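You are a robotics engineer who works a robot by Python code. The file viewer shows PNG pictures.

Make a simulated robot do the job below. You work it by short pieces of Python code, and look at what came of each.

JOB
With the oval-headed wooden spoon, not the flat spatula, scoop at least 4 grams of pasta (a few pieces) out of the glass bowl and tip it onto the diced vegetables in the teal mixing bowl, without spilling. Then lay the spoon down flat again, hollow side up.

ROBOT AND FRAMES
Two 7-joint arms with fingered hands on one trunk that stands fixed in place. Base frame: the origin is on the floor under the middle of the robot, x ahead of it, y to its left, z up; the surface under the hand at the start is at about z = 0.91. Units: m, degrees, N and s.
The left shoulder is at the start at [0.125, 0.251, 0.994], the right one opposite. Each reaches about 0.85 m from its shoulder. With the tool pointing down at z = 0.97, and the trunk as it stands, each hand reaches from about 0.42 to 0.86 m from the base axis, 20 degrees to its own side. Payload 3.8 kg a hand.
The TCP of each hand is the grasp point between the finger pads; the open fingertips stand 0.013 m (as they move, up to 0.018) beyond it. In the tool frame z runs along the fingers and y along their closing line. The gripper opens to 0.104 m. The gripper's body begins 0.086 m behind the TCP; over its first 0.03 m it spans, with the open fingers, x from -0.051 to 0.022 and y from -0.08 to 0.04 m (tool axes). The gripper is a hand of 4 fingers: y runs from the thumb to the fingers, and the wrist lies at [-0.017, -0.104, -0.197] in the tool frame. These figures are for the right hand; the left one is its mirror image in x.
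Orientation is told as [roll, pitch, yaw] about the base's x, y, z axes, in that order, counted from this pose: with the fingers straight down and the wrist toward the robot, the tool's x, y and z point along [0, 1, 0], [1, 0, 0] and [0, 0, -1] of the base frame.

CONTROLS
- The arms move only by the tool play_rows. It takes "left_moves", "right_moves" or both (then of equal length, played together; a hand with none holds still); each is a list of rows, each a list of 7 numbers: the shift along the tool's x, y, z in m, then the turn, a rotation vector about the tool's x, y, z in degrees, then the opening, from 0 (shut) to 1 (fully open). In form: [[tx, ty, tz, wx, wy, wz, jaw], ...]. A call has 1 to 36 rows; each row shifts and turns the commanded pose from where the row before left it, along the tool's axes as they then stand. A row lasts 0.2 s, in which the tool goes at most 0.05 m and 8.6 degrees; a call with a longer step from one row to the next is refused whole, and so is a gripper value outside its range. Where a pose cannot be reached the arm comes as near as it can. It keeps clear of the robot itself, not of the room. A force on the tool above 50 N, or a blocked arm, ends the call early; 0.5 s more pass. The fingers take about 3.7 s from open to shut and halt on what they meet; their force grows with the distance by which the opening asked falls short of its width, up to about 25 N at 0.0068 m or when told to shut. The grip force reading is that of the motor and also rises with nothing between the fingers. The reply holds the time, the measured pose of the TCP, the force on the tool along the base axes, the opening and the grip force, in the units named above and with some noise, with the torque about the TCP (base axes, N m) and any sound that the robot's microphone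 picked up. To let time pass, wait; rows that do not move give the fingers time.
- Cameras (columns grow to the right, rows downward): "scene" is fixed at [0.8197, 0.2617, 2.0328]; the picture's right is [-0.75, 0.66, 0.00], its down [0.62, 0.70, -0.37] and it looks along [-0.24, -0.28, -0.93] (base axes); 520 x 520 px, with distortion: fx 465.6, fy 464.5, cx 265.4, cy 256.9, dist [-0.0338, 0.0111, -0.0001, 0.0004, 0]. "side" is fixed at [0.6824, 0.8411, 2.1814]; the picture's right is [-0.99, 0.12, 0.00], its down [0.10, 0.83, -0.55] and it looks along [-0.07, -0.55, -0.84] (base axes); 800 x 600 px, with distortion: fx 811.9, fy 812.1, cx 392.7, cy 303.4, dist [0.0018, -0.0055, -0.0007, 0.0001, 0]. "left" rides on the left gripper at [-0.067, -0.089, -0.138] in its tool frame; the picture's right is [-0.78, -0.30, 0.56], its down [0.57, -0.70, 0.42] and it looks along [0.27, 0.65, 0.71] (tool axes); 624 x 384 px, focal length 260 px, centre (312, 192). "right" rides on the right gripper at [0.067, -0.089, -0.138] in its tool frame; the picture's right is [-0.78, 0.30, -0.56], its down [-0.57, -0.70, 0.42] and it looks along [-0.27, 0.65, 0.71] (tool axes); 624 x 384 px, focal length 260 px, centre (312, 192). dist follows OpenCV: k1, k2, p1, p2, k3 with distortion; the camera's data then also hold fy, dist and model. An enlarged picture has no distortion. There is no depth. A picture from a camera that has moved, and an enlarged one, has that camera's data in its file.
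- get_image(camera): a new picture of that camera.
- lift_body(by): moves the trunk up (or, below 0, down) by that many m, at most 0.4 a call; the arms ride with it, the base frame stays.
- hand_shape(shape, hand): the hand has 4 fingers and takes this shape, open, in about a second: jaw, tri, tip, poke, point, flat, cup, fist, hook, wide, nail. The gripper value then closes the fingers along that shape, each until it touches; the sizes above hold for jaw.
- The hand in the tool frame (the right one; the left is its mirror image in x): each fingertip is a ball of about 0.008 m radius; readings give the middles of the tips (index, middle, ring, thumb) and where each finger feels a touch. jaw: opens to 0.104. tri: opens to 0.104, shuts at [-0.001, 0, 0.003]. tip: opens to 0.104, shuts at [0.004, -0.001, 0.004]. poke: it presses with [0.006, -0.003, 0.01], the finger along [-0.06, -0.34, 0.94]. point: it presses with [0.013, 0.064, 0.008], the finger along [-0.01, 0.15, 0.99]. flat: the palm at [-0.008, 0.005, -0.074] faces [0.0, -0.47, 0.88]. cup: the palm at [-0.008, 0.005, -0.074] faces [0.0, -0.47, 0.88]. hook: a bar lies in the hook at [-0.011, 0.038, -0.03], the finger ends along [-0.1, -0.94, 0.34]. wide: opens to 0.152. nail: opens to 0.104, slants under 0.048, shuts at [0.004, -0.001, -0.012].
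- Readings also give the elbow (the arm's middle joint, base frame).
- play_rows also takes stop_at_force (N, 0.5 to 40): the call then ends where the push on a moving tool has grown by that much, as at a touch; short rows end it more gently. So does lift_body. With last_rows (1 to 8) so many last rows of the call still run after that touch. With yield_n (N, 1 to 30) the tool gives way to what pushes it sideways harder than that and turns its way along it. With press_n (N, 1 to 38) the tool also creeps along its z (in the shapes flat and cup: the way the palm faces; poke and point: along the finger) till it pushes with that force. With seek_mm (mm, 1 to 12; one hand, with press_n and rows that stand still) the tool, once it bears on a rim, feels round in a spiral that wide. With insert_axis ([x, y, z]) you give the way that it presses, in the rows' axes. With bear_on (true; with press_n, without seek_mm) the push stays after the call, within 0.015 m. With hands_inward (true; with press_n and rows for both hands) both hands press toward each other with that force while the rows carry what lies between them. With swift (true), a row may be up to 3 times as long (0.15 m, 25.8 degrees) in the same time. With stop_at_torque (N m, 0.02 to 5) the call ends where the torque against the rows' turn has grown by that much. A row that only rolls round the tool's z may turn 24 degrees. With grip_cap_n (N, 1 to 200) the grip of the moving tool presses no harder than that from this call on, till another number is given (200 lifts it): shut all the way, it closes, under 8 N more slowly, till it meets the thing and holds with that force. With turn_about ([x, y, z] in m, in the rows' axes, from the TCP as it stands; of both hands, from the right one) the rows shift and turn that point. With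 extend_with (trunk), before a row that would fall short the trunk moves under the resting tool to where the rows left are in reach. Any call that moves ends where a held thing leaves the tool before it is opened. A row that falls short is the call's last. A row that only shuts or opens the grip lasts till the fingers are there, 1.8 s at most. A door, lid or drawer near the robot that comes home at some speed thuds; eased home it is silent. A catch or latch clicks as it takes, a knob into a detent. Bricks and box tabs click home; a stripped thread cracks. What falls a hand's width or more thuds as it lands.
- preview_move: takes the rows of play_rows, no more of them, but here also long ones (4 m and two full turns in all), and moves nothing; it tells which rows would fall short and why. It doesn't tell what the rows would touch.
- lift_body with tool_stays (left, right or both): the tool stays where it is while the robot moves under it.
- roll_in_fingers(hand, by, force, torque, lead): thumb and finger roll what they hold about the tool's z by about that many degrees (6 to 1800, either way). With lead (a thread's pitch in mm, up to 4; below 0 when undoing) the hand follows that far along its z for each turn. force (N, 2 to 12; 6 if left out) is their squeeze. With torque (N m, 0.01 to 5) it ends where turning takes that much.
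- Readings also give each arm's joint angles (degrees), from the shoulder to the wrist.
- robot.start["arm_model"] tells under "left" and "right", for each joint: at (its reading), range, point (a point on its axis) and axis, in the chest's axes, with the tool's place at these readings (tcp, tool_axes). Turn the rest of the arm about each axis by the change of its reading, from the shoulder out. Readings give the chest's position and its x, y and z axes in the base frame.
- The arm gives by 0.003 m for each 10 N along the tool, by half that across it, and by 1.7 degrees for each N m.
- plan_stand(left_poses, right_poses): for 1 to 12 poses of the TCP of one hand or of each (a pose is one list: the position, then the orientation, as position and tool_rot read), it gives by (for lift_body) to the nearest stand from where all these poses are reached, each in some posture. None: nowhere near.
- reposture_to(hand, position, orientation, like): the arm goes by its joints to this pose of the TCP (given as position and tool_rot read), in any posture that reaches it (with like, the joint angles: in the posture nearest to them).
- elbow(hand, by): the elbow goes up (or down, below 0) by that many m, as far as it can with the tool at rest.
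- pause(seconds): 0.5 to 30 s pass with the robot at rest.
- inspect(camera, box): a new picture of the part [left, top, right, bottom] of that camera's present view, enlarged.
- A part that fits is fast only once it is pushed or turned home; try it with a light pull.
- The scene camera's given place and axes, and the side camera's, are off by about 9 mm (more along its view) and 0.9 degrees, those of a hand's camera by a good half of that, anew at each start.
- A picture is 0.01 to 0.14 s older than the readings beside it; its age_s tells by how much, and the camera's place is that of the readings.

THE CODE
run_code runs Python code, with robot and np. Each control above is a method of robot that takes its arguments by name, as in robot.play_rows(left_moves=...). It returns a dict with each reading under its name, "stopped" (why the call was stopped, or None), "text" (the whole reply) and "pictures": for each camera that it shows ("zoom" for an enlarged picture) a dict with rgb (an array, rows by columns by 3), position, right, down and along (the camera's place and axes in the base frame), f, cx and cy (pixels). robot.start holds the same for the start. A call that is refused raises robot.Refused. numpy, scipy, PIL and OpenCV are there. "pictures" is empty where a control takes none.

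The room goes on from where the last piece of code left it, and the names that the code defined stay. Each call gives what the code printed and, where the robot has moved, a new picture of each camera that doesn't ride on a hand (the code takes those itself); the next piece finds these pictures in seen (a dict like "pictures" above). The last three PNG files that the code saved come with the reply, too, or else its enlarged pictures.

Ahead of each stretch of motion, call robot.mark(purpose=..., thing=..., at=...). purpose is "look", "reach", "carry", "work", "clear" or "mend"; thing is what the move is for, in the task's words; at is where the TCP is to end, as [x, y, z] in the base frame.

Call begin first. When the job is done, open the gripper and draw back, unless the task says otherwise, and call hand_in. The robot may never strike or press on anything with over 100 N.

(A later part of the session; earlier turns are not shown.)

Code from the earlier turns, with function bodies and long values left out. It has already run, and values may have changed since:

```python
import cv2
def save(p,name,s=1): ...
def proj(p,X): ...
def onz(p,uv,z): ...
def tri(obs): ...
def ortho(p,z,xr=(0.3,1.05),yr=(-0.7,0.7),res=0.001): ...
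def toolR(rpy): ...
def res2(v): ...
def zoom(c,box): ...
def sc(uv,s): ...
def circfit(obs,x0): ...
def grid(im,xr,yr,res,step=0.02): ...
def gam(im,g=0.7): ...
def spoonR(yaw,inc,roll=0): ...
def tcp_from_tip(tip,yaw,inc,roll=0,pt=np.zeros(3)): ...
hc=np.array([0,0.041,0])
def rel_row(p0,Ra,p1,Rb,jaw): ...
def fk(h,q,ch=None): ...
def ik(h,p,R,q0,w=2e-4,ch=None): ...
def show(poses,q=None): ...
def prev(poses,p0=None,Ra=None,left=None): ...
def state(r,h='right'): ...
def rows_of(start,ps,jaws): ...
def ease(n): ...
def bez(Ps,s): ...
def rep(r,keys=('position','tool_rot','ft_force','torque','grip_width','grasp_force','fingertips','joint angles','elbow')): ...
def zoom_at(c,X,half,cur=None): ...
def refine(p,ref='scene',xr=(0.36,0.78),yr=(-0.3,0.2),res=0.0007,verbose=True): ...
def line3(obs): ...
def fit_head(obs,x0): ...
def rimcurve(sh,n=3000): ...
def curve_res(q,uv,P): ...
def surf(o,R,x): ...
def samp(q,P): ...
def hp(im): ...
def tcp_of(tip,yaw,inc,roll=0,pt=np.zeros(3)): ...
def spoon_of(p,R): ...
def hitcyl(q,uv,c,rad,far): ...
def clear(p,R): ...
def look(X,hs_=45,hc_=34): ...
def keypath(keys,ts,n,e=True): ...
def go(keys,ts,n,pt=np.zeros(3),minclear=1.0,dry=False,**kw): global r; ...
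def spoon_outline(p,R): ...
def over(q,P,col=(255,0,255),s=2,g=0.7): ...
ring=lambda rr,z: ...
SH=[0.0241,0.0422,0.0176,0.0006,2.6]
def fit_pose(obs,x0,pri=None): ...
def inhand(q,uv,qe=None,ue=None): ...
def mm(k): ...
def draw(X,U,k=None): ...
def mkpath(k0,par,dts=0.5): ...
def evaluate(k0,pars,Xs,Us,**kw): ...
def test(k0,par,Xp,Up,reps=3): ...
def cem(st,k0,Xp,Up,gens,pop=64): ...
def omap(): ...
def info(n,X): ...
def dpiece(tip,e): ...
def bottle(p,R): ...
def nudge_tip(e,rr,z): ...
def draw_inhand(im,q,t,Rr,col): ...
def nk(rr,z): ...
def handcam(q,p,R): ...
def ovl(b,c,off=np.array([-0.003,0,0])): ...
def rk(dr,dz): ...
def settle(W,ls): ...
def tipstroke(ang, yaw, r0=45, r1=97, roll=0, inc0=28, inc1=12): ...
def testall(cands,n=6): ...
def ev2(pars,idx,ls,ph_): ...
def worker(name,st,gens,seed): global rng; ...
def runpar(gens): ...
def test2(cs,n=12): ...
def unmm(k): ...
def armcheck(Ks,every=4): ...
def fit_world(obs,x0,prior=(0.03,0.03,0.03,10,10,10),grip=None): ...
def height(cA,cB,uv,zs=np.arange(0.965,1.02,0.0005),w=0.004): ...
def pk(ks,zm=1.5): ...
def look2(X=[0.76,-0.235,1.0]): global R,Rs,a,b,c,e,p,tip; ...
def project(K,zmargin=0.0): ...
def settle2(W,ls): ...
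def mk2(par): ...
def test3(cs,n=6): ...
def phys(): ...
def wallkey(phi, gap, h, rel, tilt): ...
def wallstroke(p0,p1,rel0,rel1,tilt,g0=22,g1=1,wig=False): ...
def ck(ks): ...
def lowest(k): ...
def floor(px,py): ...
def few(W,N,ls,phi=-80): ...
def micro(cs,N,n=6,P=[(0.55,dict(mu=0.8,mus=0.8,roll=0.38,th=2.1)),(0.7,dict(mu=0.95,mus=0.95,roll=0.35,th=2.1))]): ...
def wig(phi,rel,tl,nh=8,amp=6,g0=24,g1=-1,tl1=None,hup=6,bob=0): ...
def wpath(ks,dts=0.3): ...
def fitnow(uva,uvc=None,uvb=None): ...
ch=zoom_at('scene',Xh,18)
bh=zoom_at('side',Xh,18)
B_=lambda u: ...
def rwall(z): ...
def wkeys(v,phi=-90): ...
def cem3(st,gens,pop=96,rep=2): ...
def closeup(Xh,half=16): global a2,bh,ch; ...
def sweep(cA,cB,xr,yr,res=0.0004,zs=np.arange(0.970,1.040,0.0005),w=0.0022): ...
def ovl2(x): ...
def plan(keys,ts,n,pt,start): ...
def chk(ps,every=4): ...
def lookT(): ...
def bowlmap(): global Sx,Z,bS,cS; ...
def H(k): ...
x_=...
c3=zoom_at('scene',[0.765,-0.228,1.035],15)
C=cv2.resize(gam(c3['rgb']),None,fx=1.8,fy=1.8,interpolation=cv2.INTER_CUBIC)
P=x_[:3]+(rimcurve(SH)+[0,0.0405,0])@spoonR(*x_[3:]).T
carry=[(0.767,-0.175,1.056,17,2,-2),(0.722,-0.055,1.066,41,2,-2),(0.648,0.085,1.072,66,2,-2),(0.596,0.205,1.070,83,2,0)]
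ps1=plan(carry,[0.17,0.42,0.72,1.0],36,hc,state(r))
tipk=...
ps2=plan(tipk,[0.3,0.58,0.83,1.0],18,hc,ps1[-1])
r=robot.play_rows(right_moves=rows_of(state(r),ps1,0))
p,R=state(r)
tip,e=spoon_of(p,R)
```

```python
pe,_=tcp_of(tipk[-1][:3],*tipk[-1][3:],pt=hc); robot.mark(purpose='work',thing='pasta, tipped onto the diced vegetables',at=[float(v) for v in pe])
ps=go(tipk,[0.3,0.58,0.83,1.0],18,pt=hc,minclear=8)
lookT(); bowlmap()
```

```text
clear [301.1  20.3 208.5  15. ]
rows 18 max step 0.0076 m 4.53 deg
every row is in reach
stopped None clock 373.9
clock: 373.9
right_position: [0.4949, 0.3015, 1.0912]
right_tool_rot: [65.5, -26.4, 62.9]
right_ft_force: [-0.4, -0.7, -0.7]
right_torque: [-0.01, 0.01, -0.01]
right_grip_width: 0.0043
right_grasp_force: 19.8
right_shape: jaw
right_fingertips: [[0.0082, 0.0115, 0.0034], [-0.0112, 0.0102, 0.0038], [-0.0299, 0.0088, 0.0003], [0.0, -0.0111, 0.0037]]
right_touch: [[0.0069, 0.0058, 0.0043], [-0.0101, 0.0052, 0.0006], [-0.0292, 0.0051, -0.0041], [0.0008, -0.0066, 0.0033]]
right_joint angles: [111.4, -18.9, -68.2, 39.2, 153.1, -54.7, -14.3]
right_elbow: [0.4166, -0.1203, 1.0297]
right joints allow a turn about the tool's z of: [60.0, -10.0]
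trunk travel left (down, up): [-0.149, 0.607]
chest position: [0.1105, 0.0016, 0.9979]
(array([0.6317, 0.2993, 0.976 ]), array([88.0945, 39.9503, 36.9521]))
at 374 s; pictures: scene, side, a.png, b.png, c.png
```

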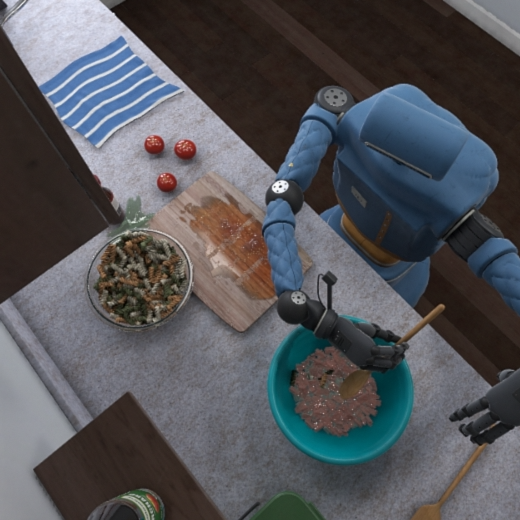

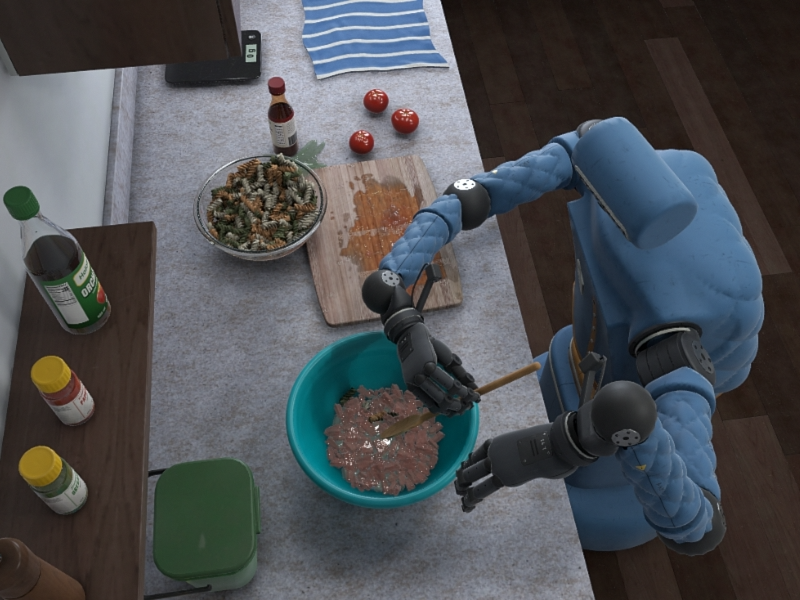

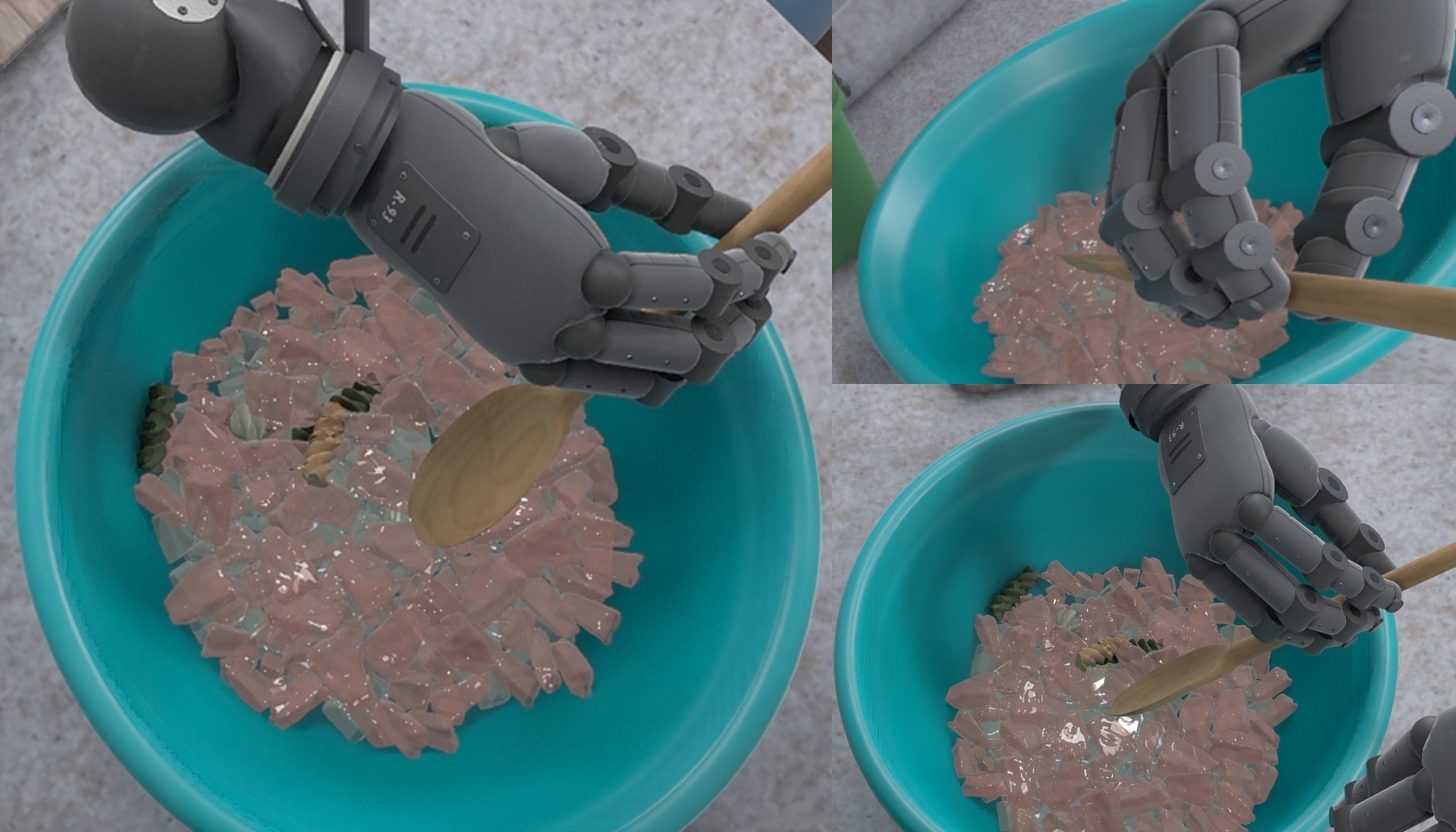

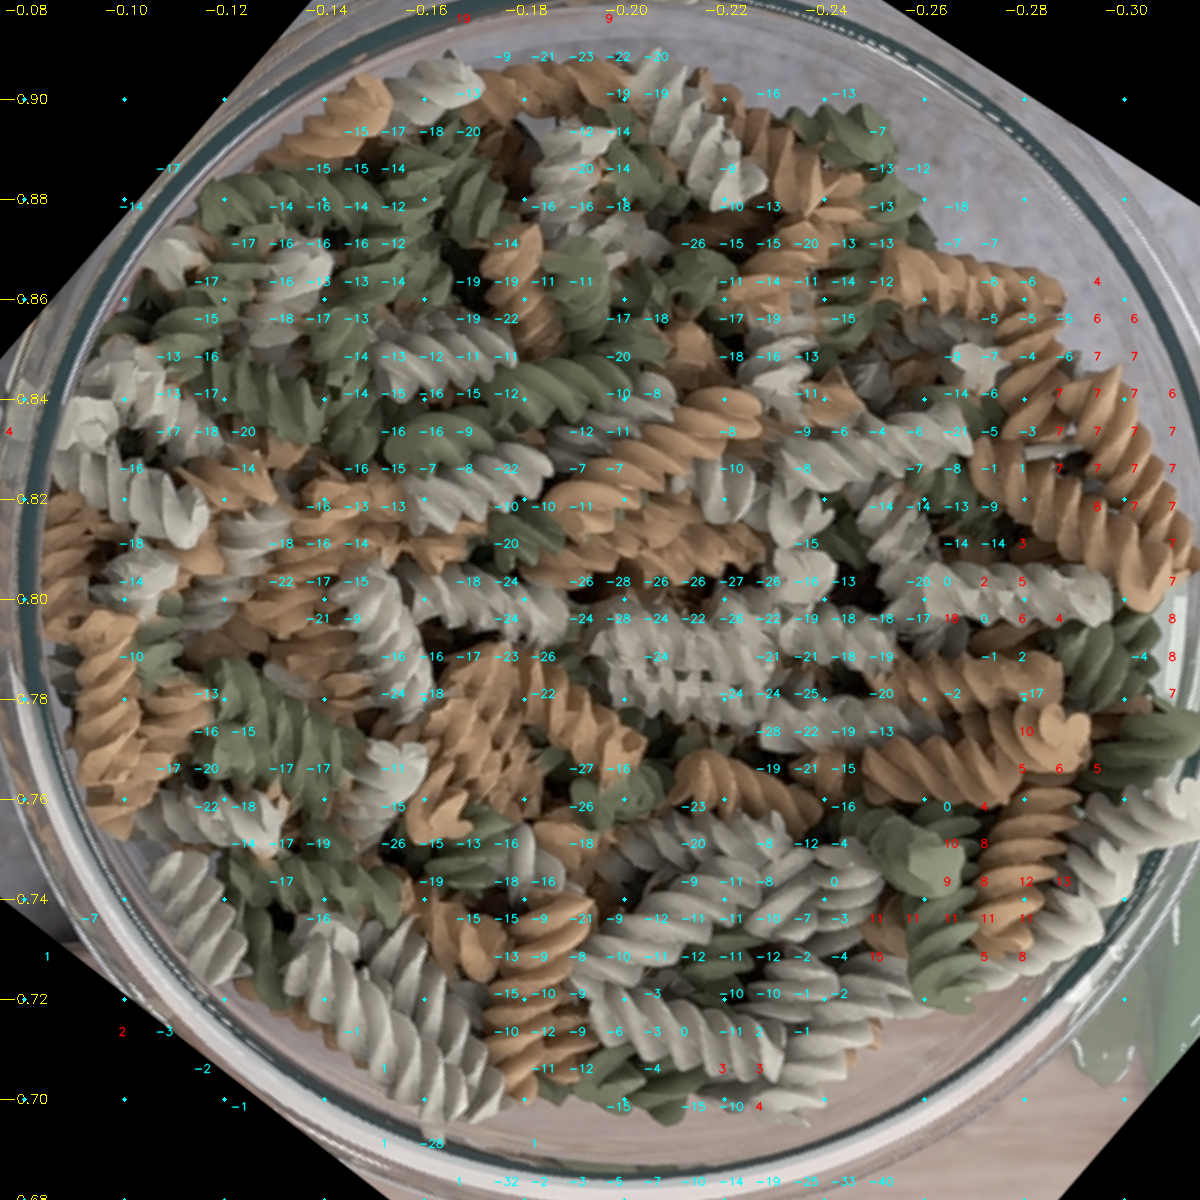

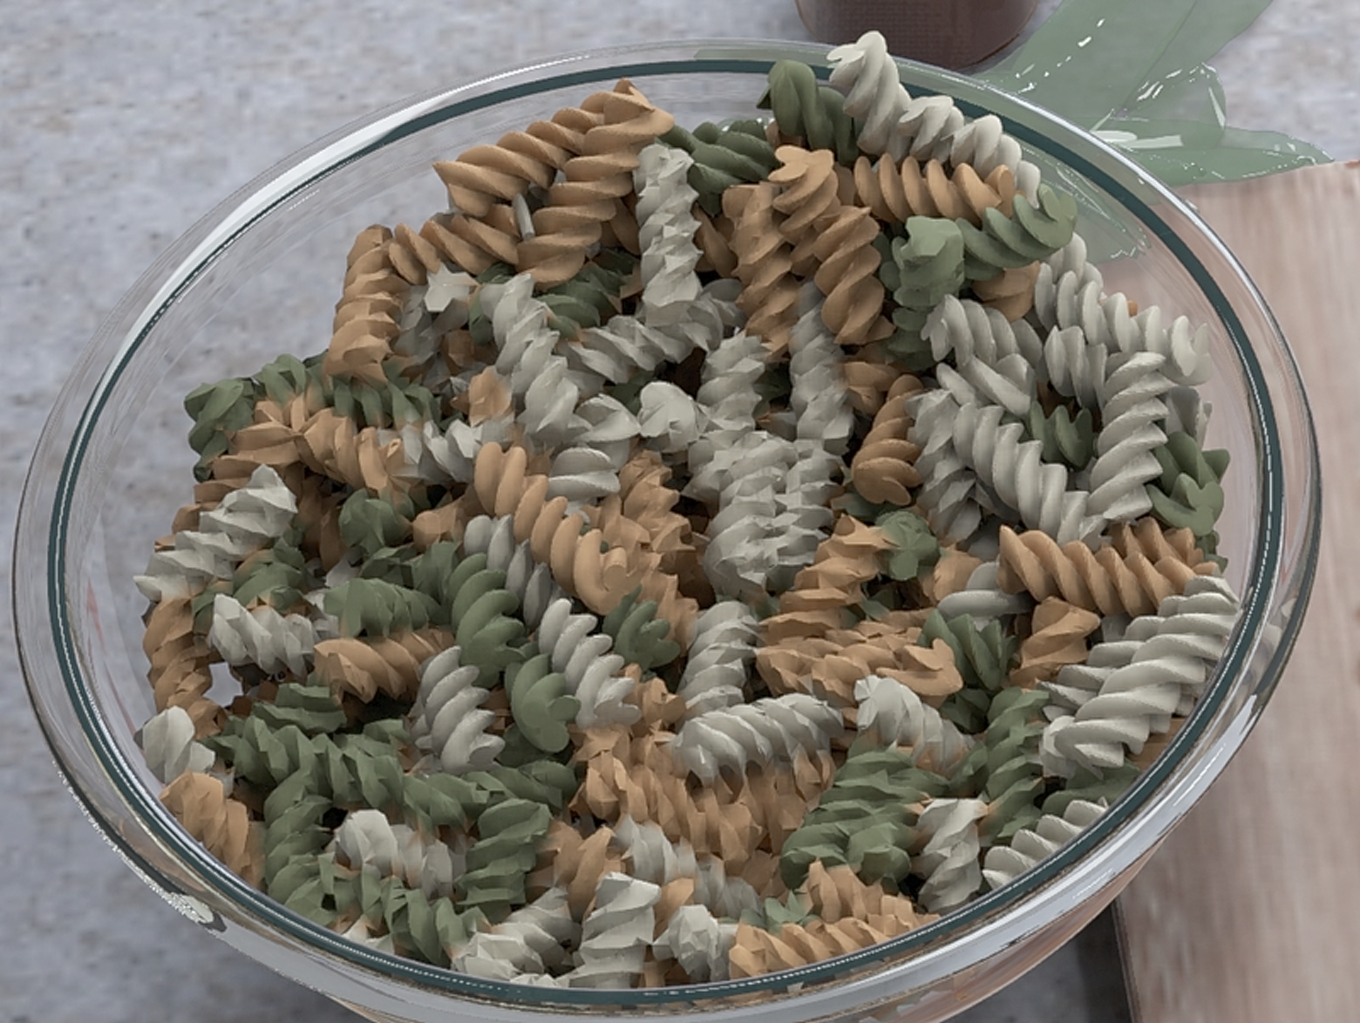

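```python
xr,yr=(0.76,0.88),(-0.29,-0.17)
cS=zoom_at('scene',[0.82,-0.23,0.99],30); bS=zoom_at('side',[0.82,-0.23,0.99],30)
Z,Sx=sweep(cS,bS,xr,yr,res=0.0003,zs=np.arange(0.96,1.015,0.0005),w=0.002)
im2=grid(gam(ortho(cS,0.987,xr,yr,0.0001)[0]),xr,yr,0.0001)
for i in range(7,Z.shape[0],13):
    for j in range(7,Z.shape[1],13):
        if Sx[i,j]>0.72: cv2.putText(im2,'%d'%round((Z[i,j]-1)*1000),(int(j*3)-12,int(i*3)+5),0,0.4,(0,255,255) if Z[i,j]<1.002 else (255,0,0),1,cv2.LINE_AA)
save(im2,'a.png'); save(cv2.resize(gam(bS['rgb']),None,fx=1.6,fy=1.6,interpolation=cv2.INTER_CUBIC),'b.png')
def wd(k): pp,RR=tcp_of(k[:3],*k[3:]); return np.linalg.norm(pp+RR@[-0.017,-0.104,-0.197]-[0.125,-0.251,0.994]).round(3)
for yw in (10,20,30,40):
    print(yw,[[float(wd(k)) for k in ck([(0.808,-0.215,0.976,yw,35,rl),(0.825,-0.245,0.977,yw,32,rl),(0.835,-0.262,0.982,yw,22,rl)])] for rl in (6,10,14)])
```

```text
10 [[0.596, 0.612, 0.616], [0.582, 0.598, 0.602], [0.569, 0.584, 0.589]]
20 [[0.605, 0.619, 0.618], [0.591, 0.605, 0.604], [0.577, 0.591, 0.59]]
30 [[0.617, 0.631, 0.624], [0.603, 0.617, 0.61], [0.589, 0.603, 0.597]]
40 [[0.633, 0.645, 0.633], [0.619, 0.632, 0.621], [0.606, 0.619, 0.609]]
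at 374 s; pictures: a.png, b.png
```

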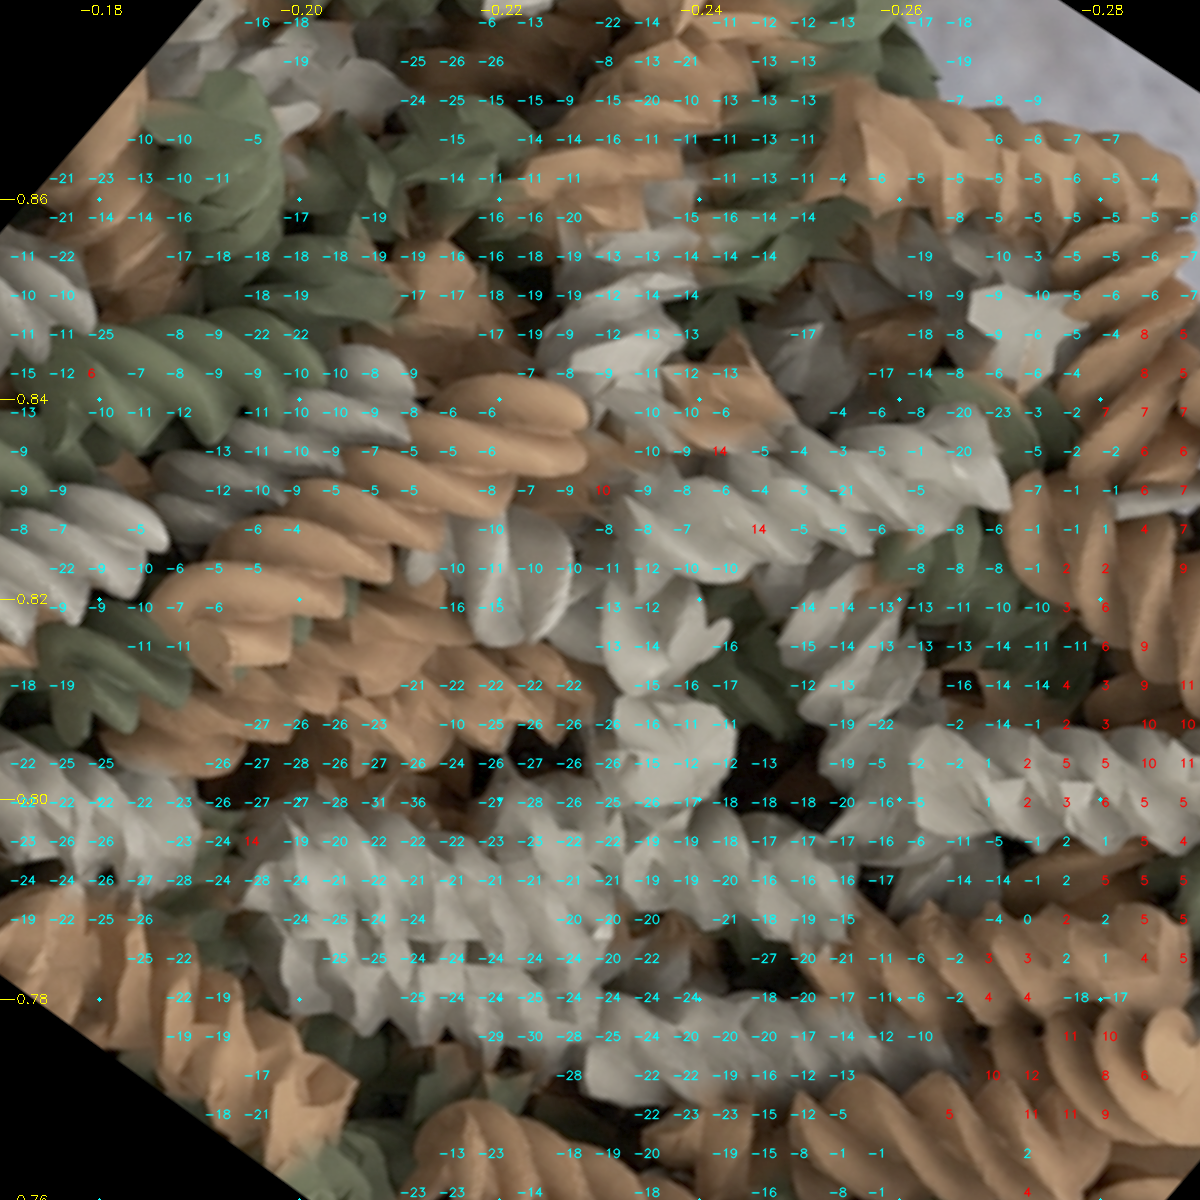

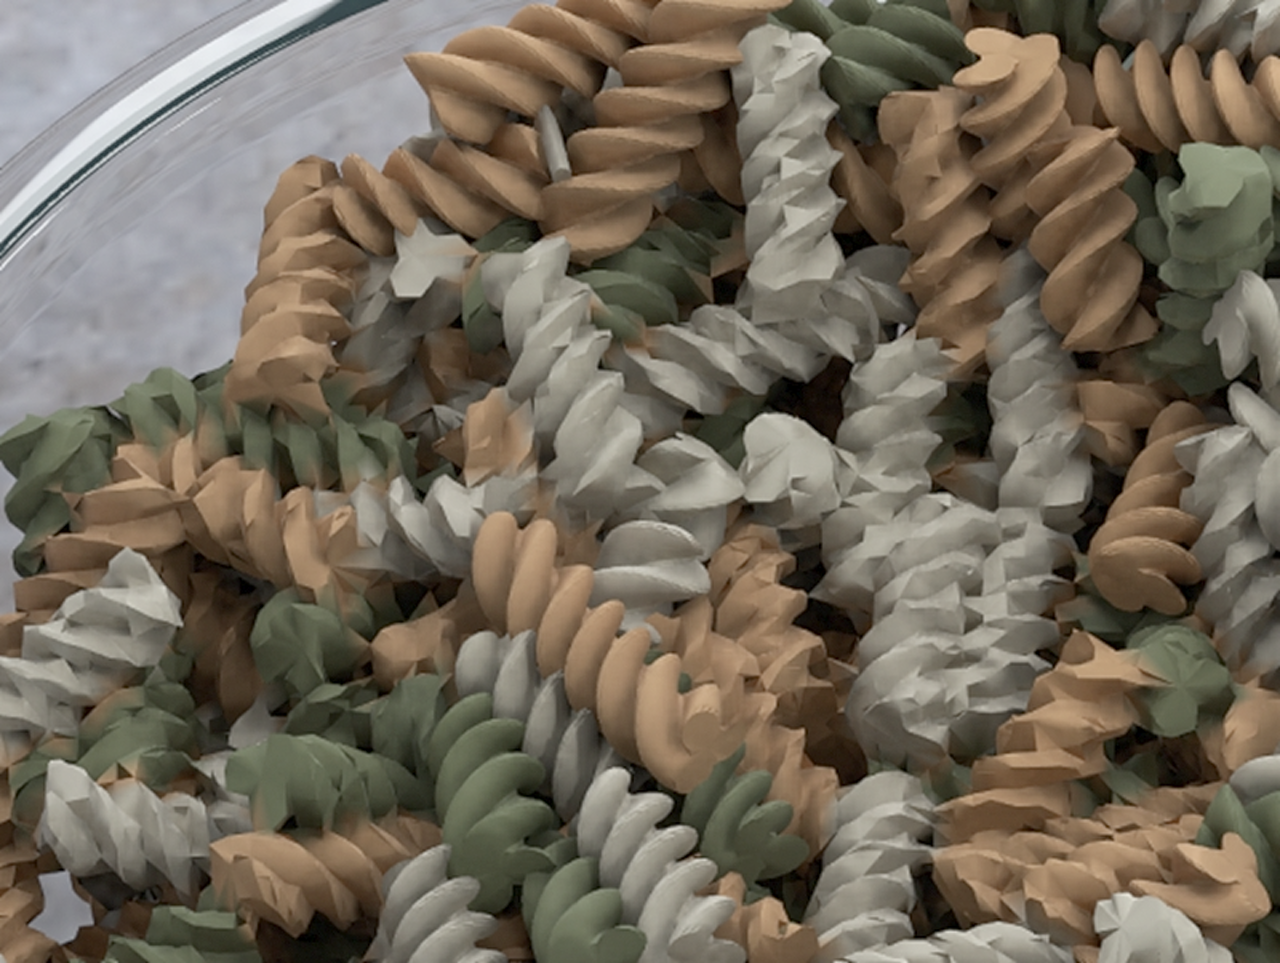

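```python
p_f=np.array([0.7445,-0.0761,1.039]); R_f=toolR([21.5,3.0,10.0])
T_tip=R_f.T@(x_[:3]+[0.002,0,0]-p_f); T_R=R_f.T@spoonR(x_[3],x_[4],-2.0); print(T_tip)
backk=[(0.603,0.274,1.048,85,25,26),(0.632,0.155,1.088,70,17,14),(0.725,-0.03,1.066,42,22,11),H((0.793,-0.177,1.008,19,34,10)),H((0.799,-0.194,0.991,18,36,10))]
ps=go(backk,[0.17,0.38,0.66,0.9,1.0],28,pt=hc,dry=True)
dig=ck([(0.803,-0.207,0.979,18,36,10),(0.813,-0.236,0.978,18,35,10)])
ps2=plan(dig,[0.4,1],11,np.zeros(3),ps[-1])
pv=robot.preview_move(right_moves=rows_of(state(r),ps[1::2]+ps2,0))['text']; print(pv[:200])
if pv.startswith('every'):
    robot.mark(purpose='reach',thing='pasta in the glass bowl',at=[float(v) for v in ps[-1][0]])
    ps=go(backk,[0.17,0.38,0.66,0.9,1.0],28,pt=hc,minclear=8)
    if r['stopped'] is None and np.linalg.norm(state(r)[0]-ps[-1][0])<0.008:
        robot.mark(purpose='work',thing='pasta in the glass bowl',at=[float(v) for v in ps2[-1][0]])
        ps=go(dig,[0.4,1.0],11,stop_at_force=4)
look2([0.805,-0.24,1.0]); print(tip,e); closeup([0.812,-0.235,0.99],20)
```

```text
[-0.1671  0.0076 -0.0606]
clear [27.1 31.3 51.6 30.8]
rows 28 max step 0.0327 m 5.36 deg
every row is in reach
NOT RUN
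rows 25 max step 0.0654 m 10.42 deg
every row is in reach
right fingertips at the last pose, as now bent (base frame): [[0.778, -0.089, 1.085], [0.78, -0.099, 1.069], [0.783, -0.112, 1.055], [0.758, -0.098, 1.076]]
clear [27.1 31.3 51.6 30.8]
rows 28 max step 0.0327 m 5.36 deg
every row is in reach
stopped None clock 380.4
clock: 380.4
right_position: [0.7569, -0.0565, 1.0959]
right_tool_rot: [57.1, -5.8, 11.0]
right_ft_force: [0.8, 0.0, -1.0]
right_torque: [0.0, 0.01, -0.01]
right_grip_width: 0.0043
right_grasp_force: 19.9
right_shape: jaw
right_fingertips: [[0.0077, 0.01, 0.004], [-0.0112, 0.0102, 0.0038], [-0.0299, 0.0088, 0.0003], [0.0, -0.0111, 0.0037]]
right_touch: [[0.0073, 0.006, 0.0039], [-0.0098, 0.0048, 0.0008], [-0.0288, 0.0051, -0.004], [0.0006, -0.0061, 0.0034]]
right_joint angles: [123.6, 26.2, -86.4, 54.7, 131.4, -47.6, 28.0]
right_elbow: [0.4114, -0.3631, 1.0877]
right joints allow a turn about the tool's z of: [50.0, -40.0]
trunk travel left (down, up): [-0.149, 0.607]
chest position: [0.1111, 0.001, 0.9971]
(array([ 0.802 , -0.192 ,  0.9899]), array([18.042 , 36.2056,  9.7961]))
clear [ 43.2 166.8  40.8 207.5]
rows 11 max step 0.0052 m 0.19 deg
every row is in reach
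stopped None clock 383.0
clock: 383.0
right_position: [0.7681, -0.098, 1.0807]
right_tool_rot: [56.0, -6.4, 10.6]
right_ft_force: [-0.1, 0.1, -0.2]
right_torque: [0.03, 0.03, -0.03]
right_grip_width: 0.0053
right_grasp_force: 19.8
right_shape: jaw
right_fingertips: [[0.0075, 0.0108, 0.0042], [-0.0112, 0.0102, 0.0038], [-0.0294, 0.0085, 0.0001], [0.0, -0.0111, 0.0037]]
right_touch: [[0.0075, 0.0062, 0.003], [-0.0105, 0.0054, 0.0009], [-0.029, 0.0039, -0.0039], [0.0005, -0.0059, 0.0016]]
right_joint angles: [122.0, 28.5, -85.8, 51.2, 133.5, -50.7, 21.4]
right_elbow: [0.4099, -0.3767, 1.0731]
right joints allow a turn about the tool's z of: [50.0, -30.0]
trunk travel left (down, up): [-0.149, 0.607]
chest position: [0.1109, 0.001, 0.9974]
(array([ 0.8134, -0.2357,  0.9776]), array([17.8542, 35.0456, 10.3611]))
[ 0.8134 -0.2357  0.9776] [17.8542 35.0456 10.3611]
at 384 s; pictures: scene, side, a.png, c.png
```

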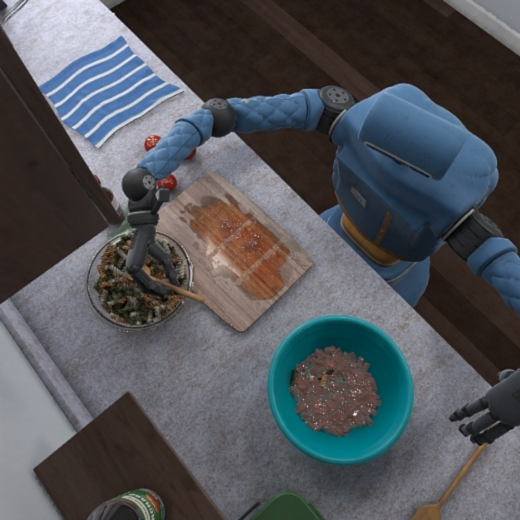

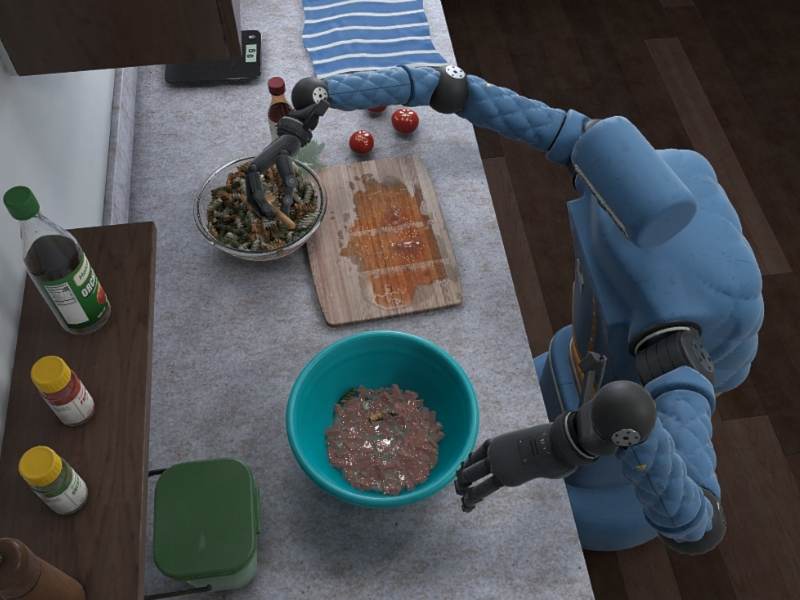

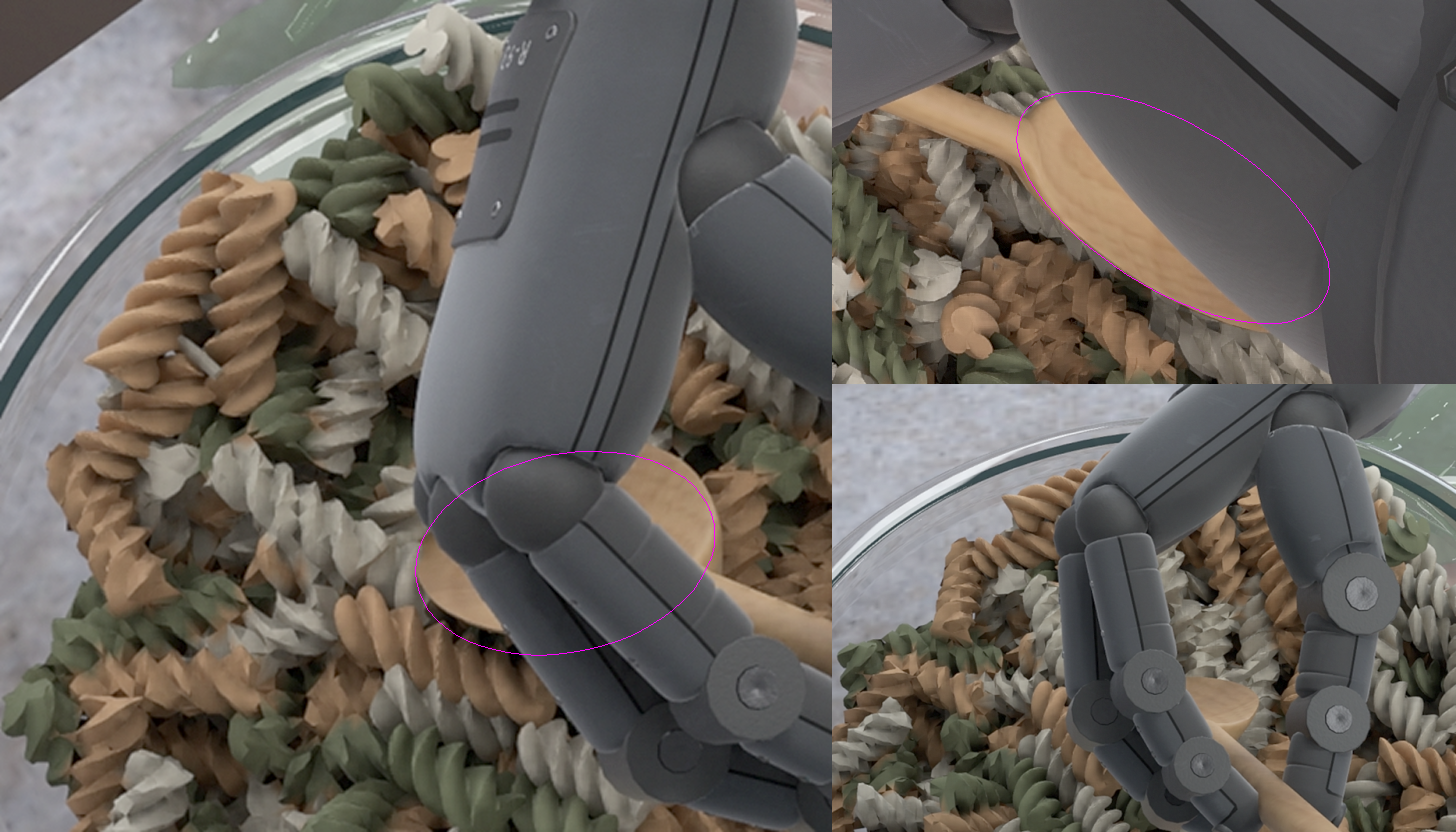

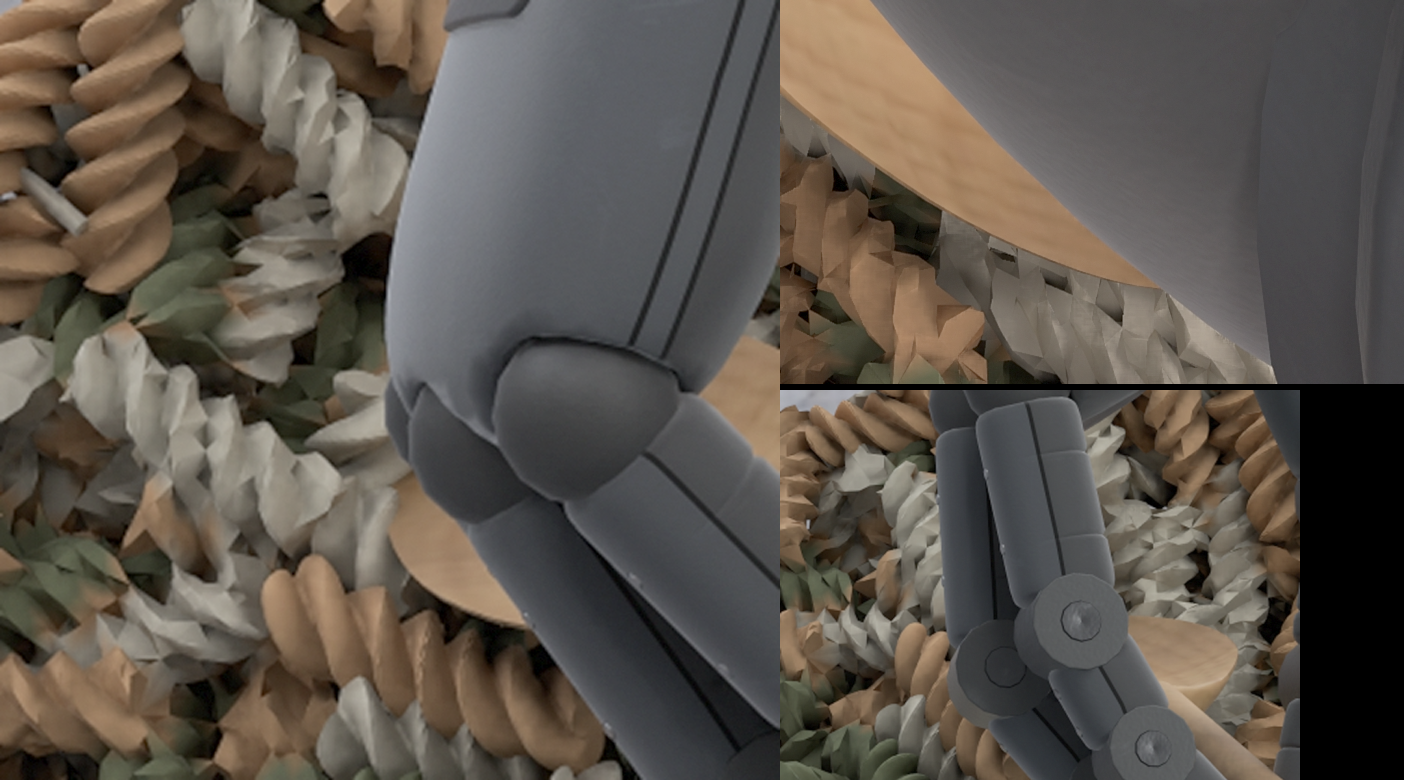

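```python
keys=ck([(0.817,-0.246,0.977,17,34,10),(0.819,-0.257,0.978,15,32,9)])
ps=go(keys,[0.5,1.0],7,stop_at_force=3)
look2([0.81,-0.25,1.0]); print(tip,e); closeup([0.818,-0.265,0.995],20)
```

```text
clear [ 53.7 189.   50.3 246.3]
rows 7 max step 0.0037 m 0.83 deg
every row is in reach
stopped None clock 389.2
clock: 389.2
right_position: [0.7806, -0.1128, 1.0738]
right_tool_rot: [53.0, -5.8, 9.0]
right_ft_force: [-0.1, 0.5, 0.0]
right_torque: [0.03, 0.01, 0.01]
right_grip_width: 0.0053
right_grasp_force: 19.7
right_shape: jaw
right_fingertips: [[0.0078, 0.0101, 0.0037], [-0.0112, 0.0102, 0.0038], [-0.0294, 0.0085, 0.0001], [-0.0006, -0.0117, 0.0027]]
right_touch: [[0.0069, 0.005, 0.0031], [-0.0097, 0.0052, 0.0013], [-0.0294, 0.0057, -0.0034], [0.0001, -0.0058, 0.0017]]
right_joint angles: [122.6, 26.9, -86.7, 46.7, 131.5, -52.9, 20.6]
right_elbow: [0.4146, -0.3685, 1.0776]
right joints allow a turn about the tool's z of: [40.0, -30.0]
trunk travel left (down, up): [-0.149, 0.607]
chest position: [0.1108, 0.0011, 0.9974]
(array([ 0.821 , -0.2572,  0.9781]), array([15.3055, 32.1542,  9.2232]))
[ 0.821  -0.2572  0.9781] [15.3055 32.1542  9.2232]
at 390 s; pictures: scene, side, a.png, c.png
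```

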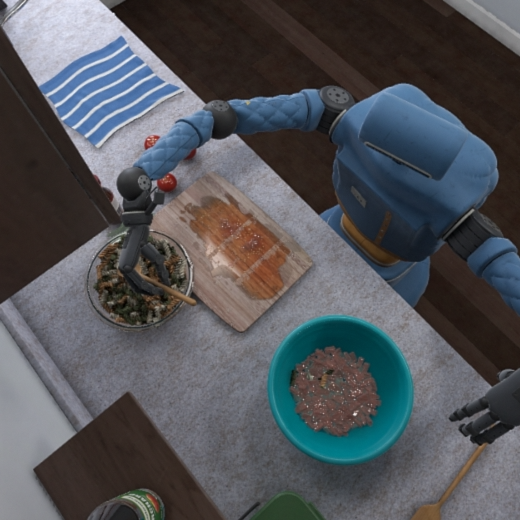

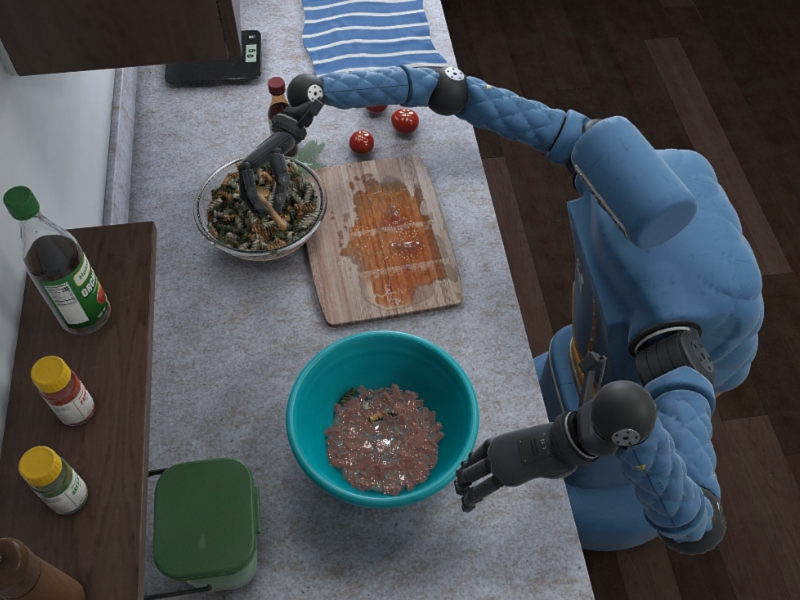

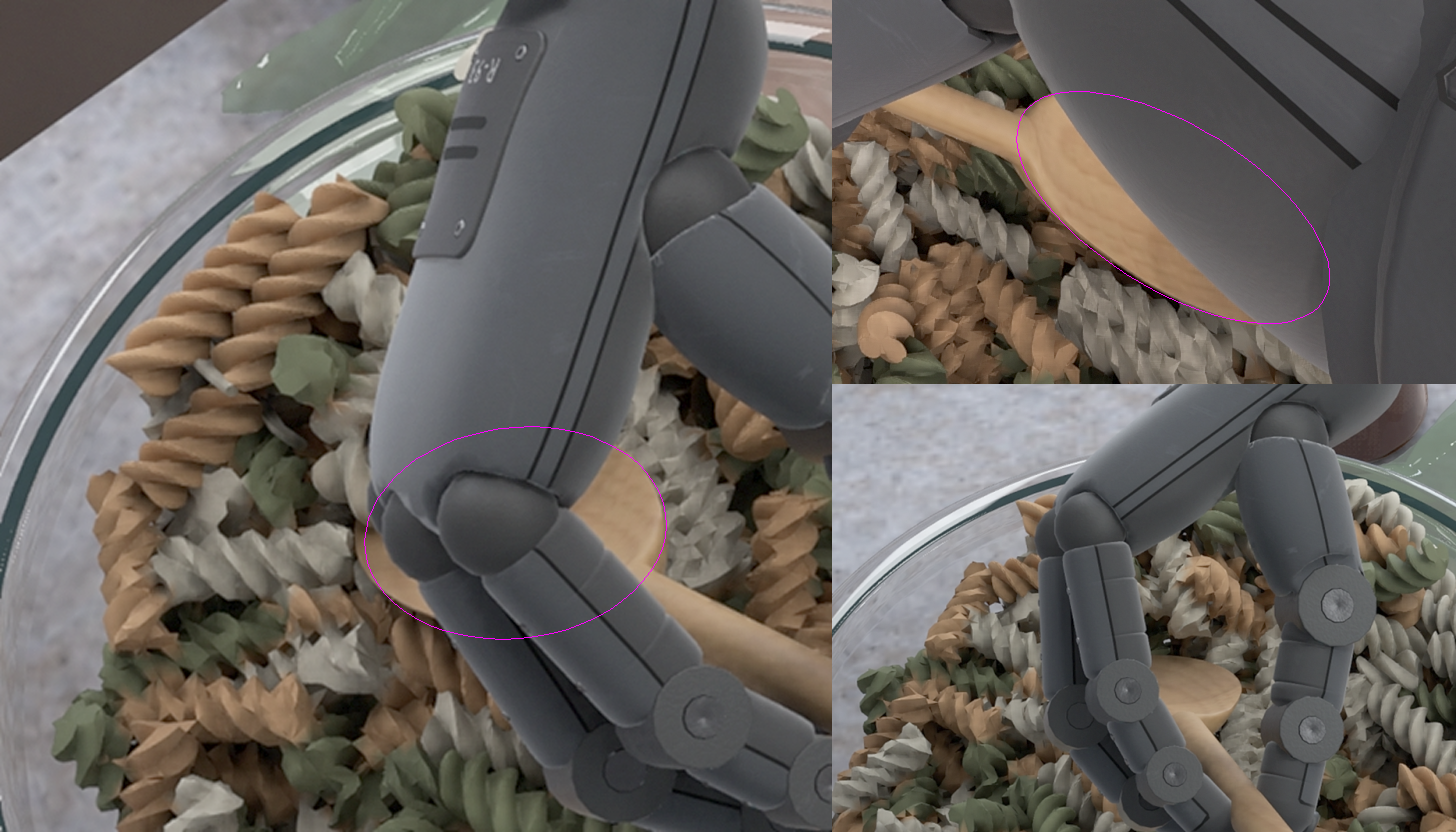

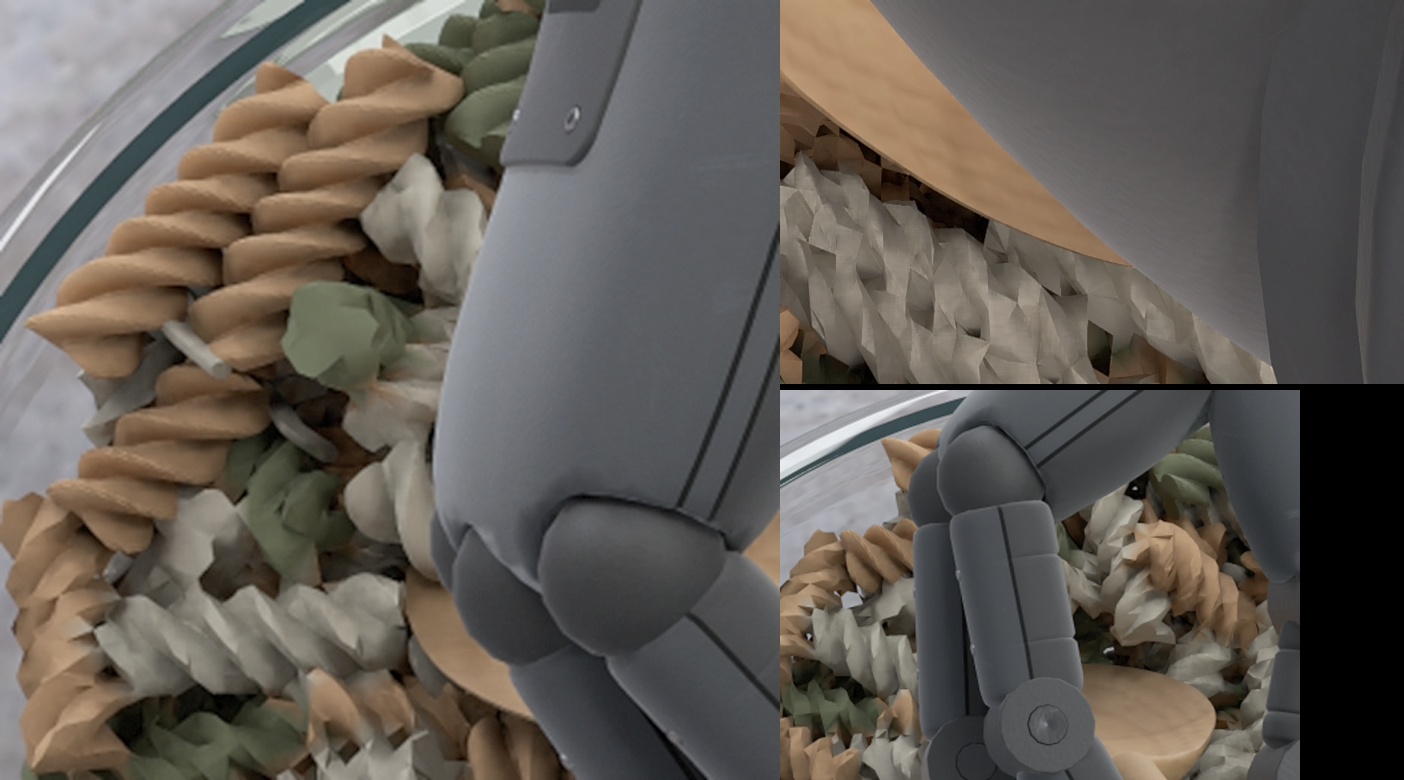

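```python
x_=fitnow([(1032,101),(1052,95),(1035,190),(1062,222),(1100,253),(1150,283),(1200,306),(1245,320)],[(357,540),(365,570),(390,598),(430,616),(625,452),(652,478),(661,515)],[(1241,695),(1232,672),(1200,659),(1160,657),(1225,712)])
print(tip,e)
xr,yr=(0.73,0.87),(-0.325,-0.185)
cS=zoom_at('scene',[0.80,-0.26,1.0],36)
im2=grid(gam(ortho(cS,1.0,xr,yr,0.000125)[0]),xr,yr,0.000125)
def drawsp(im2,x_):
    P=x_[:3]+(rimcurve(SH)+[0,0.0405,0])@spoonR(*x_[3:]).T; so=onz(cS,proj(cS,P),1.0); cv2.polylines(im2,[np.round(np.c_[(yr[1]-so[:,1]),(xr[1]-so[:,0])]/0.000125).astype(np.int32)],True,(0,255,255),1)
drawsp(im2,x_); save(im2,'b.png')
print(tri([(ch,sc((27,322),1.5)),(bh,sc((883-780,437-390),0.65))]))
```

```text
true [ 0.8195 -0.2578  0.9791 15.7754 31.8391 10.3475] 2.0 lowest [ 0.8157 -0.254   0.9733]
[ 0.821  -0.2572  0.9781] [15.3055 32.1542  9.2232]
(array([ 0.8476, -0.2961,  1.0107]), [0.1, 0.1])
at 394 s; pictures: b.png
```

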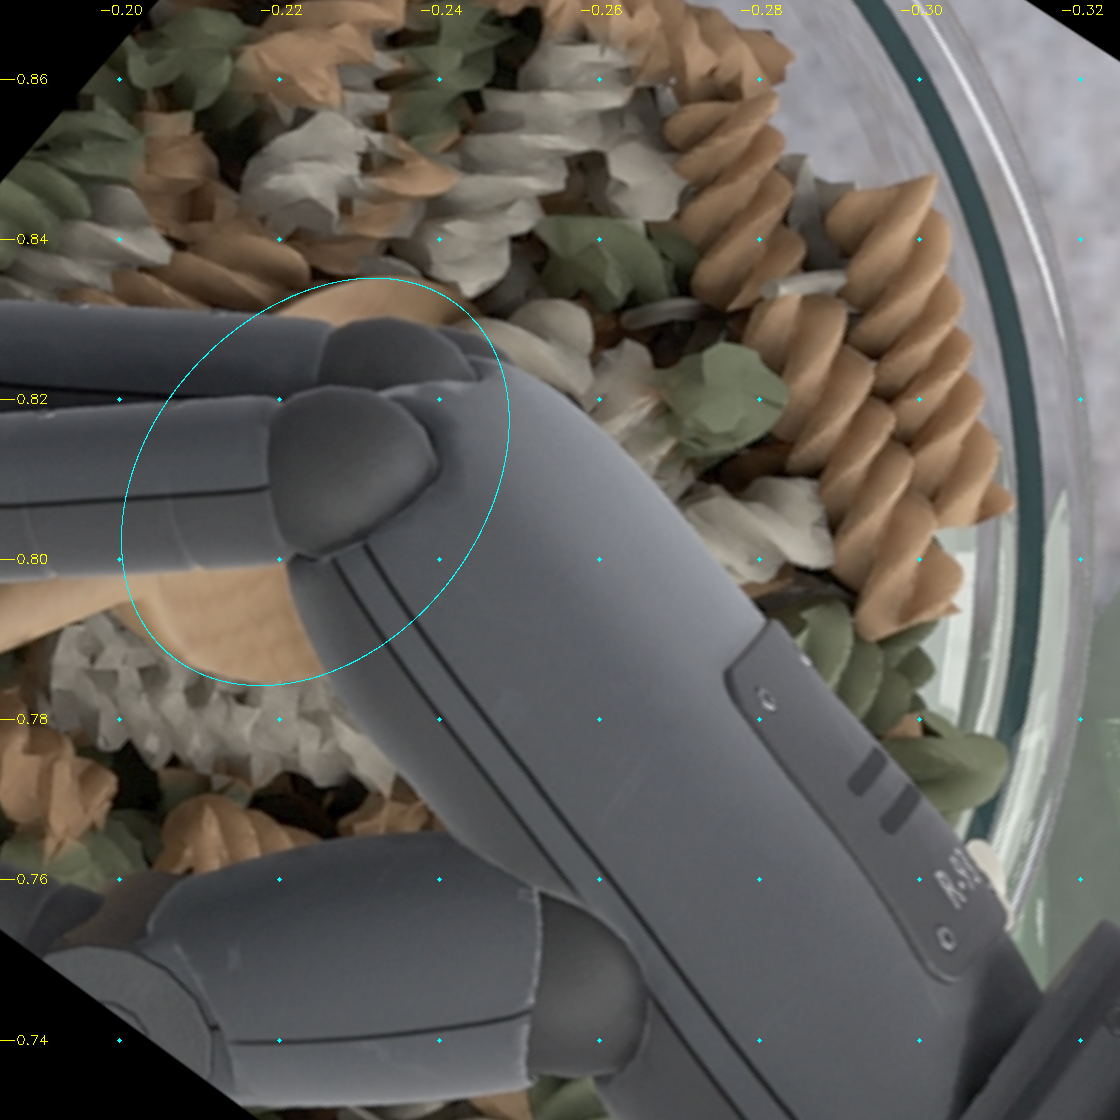

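```python
keys=[(0.820,-0.2545,0.982,14,27,8),(0.816,-0.246,0.994,13,18,6),(0.804,-0.222,1.018,12,8,3)]
ps=go(keys,[0.3,0.62,1.0],14)
look2([0.805,-0.24,1.0]); print(tip,e); closeup([0.818,-0.28,1.0],20)
```

```text
clear [ 19.4  95.2   9.2 193.2]
rows 14 max step 0.0071 m 2.72 deg
every row is in reach
stopped None clock 400.6
clock: 400.6
right_position: [0.7685, -0.0506, 1.0426]
right_tool_rot: [28.2, -1.5, 9.5]
right_ft_force: [0.4, -0.1, -0.1]
right_torque: [-0.01, 0.0, -0.01]
right_grip_width: 0.0053
right_grasp_force: 19.7
right_shape: jaw
right_fingertips: [[0.0078, 0.0101, 0.0037], [-0.0112, 0.0102, 0.0038], [-0.0304, 0.0071, 0.0003], [-0.0006, -0.0117, 0.0027]]
right_touch: [[0.0071, 0.0057, 0.0038], [-0.0101, 0.0053, 0.001], [-0.0285, 0.0053, -0.004], [0.0002, -0.0061, 0.0026]]
right_joint angles: [132.2, 15.1, -101.1, 47.1, 118.5, -57.7, 30.7]
right_elbow: [0.4122, -0.3088, 1.1275]
right joints allow a turn about the tool's z of: [40.0, -40.0]
trunk travel left (down, up): [-0.149, 0.607]
chest position: [0.111, 0.0012, 0.9972]
(array([ 0.8057, -0.2227,  1.0173]), array([11.9455,  7.7671,  2.7725]))
[ 0.8057 -0.2227  1.0173] [11.9455  7.7671  2.7725]
at 401 s; pictures: scene, side, a.png, c.png
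```

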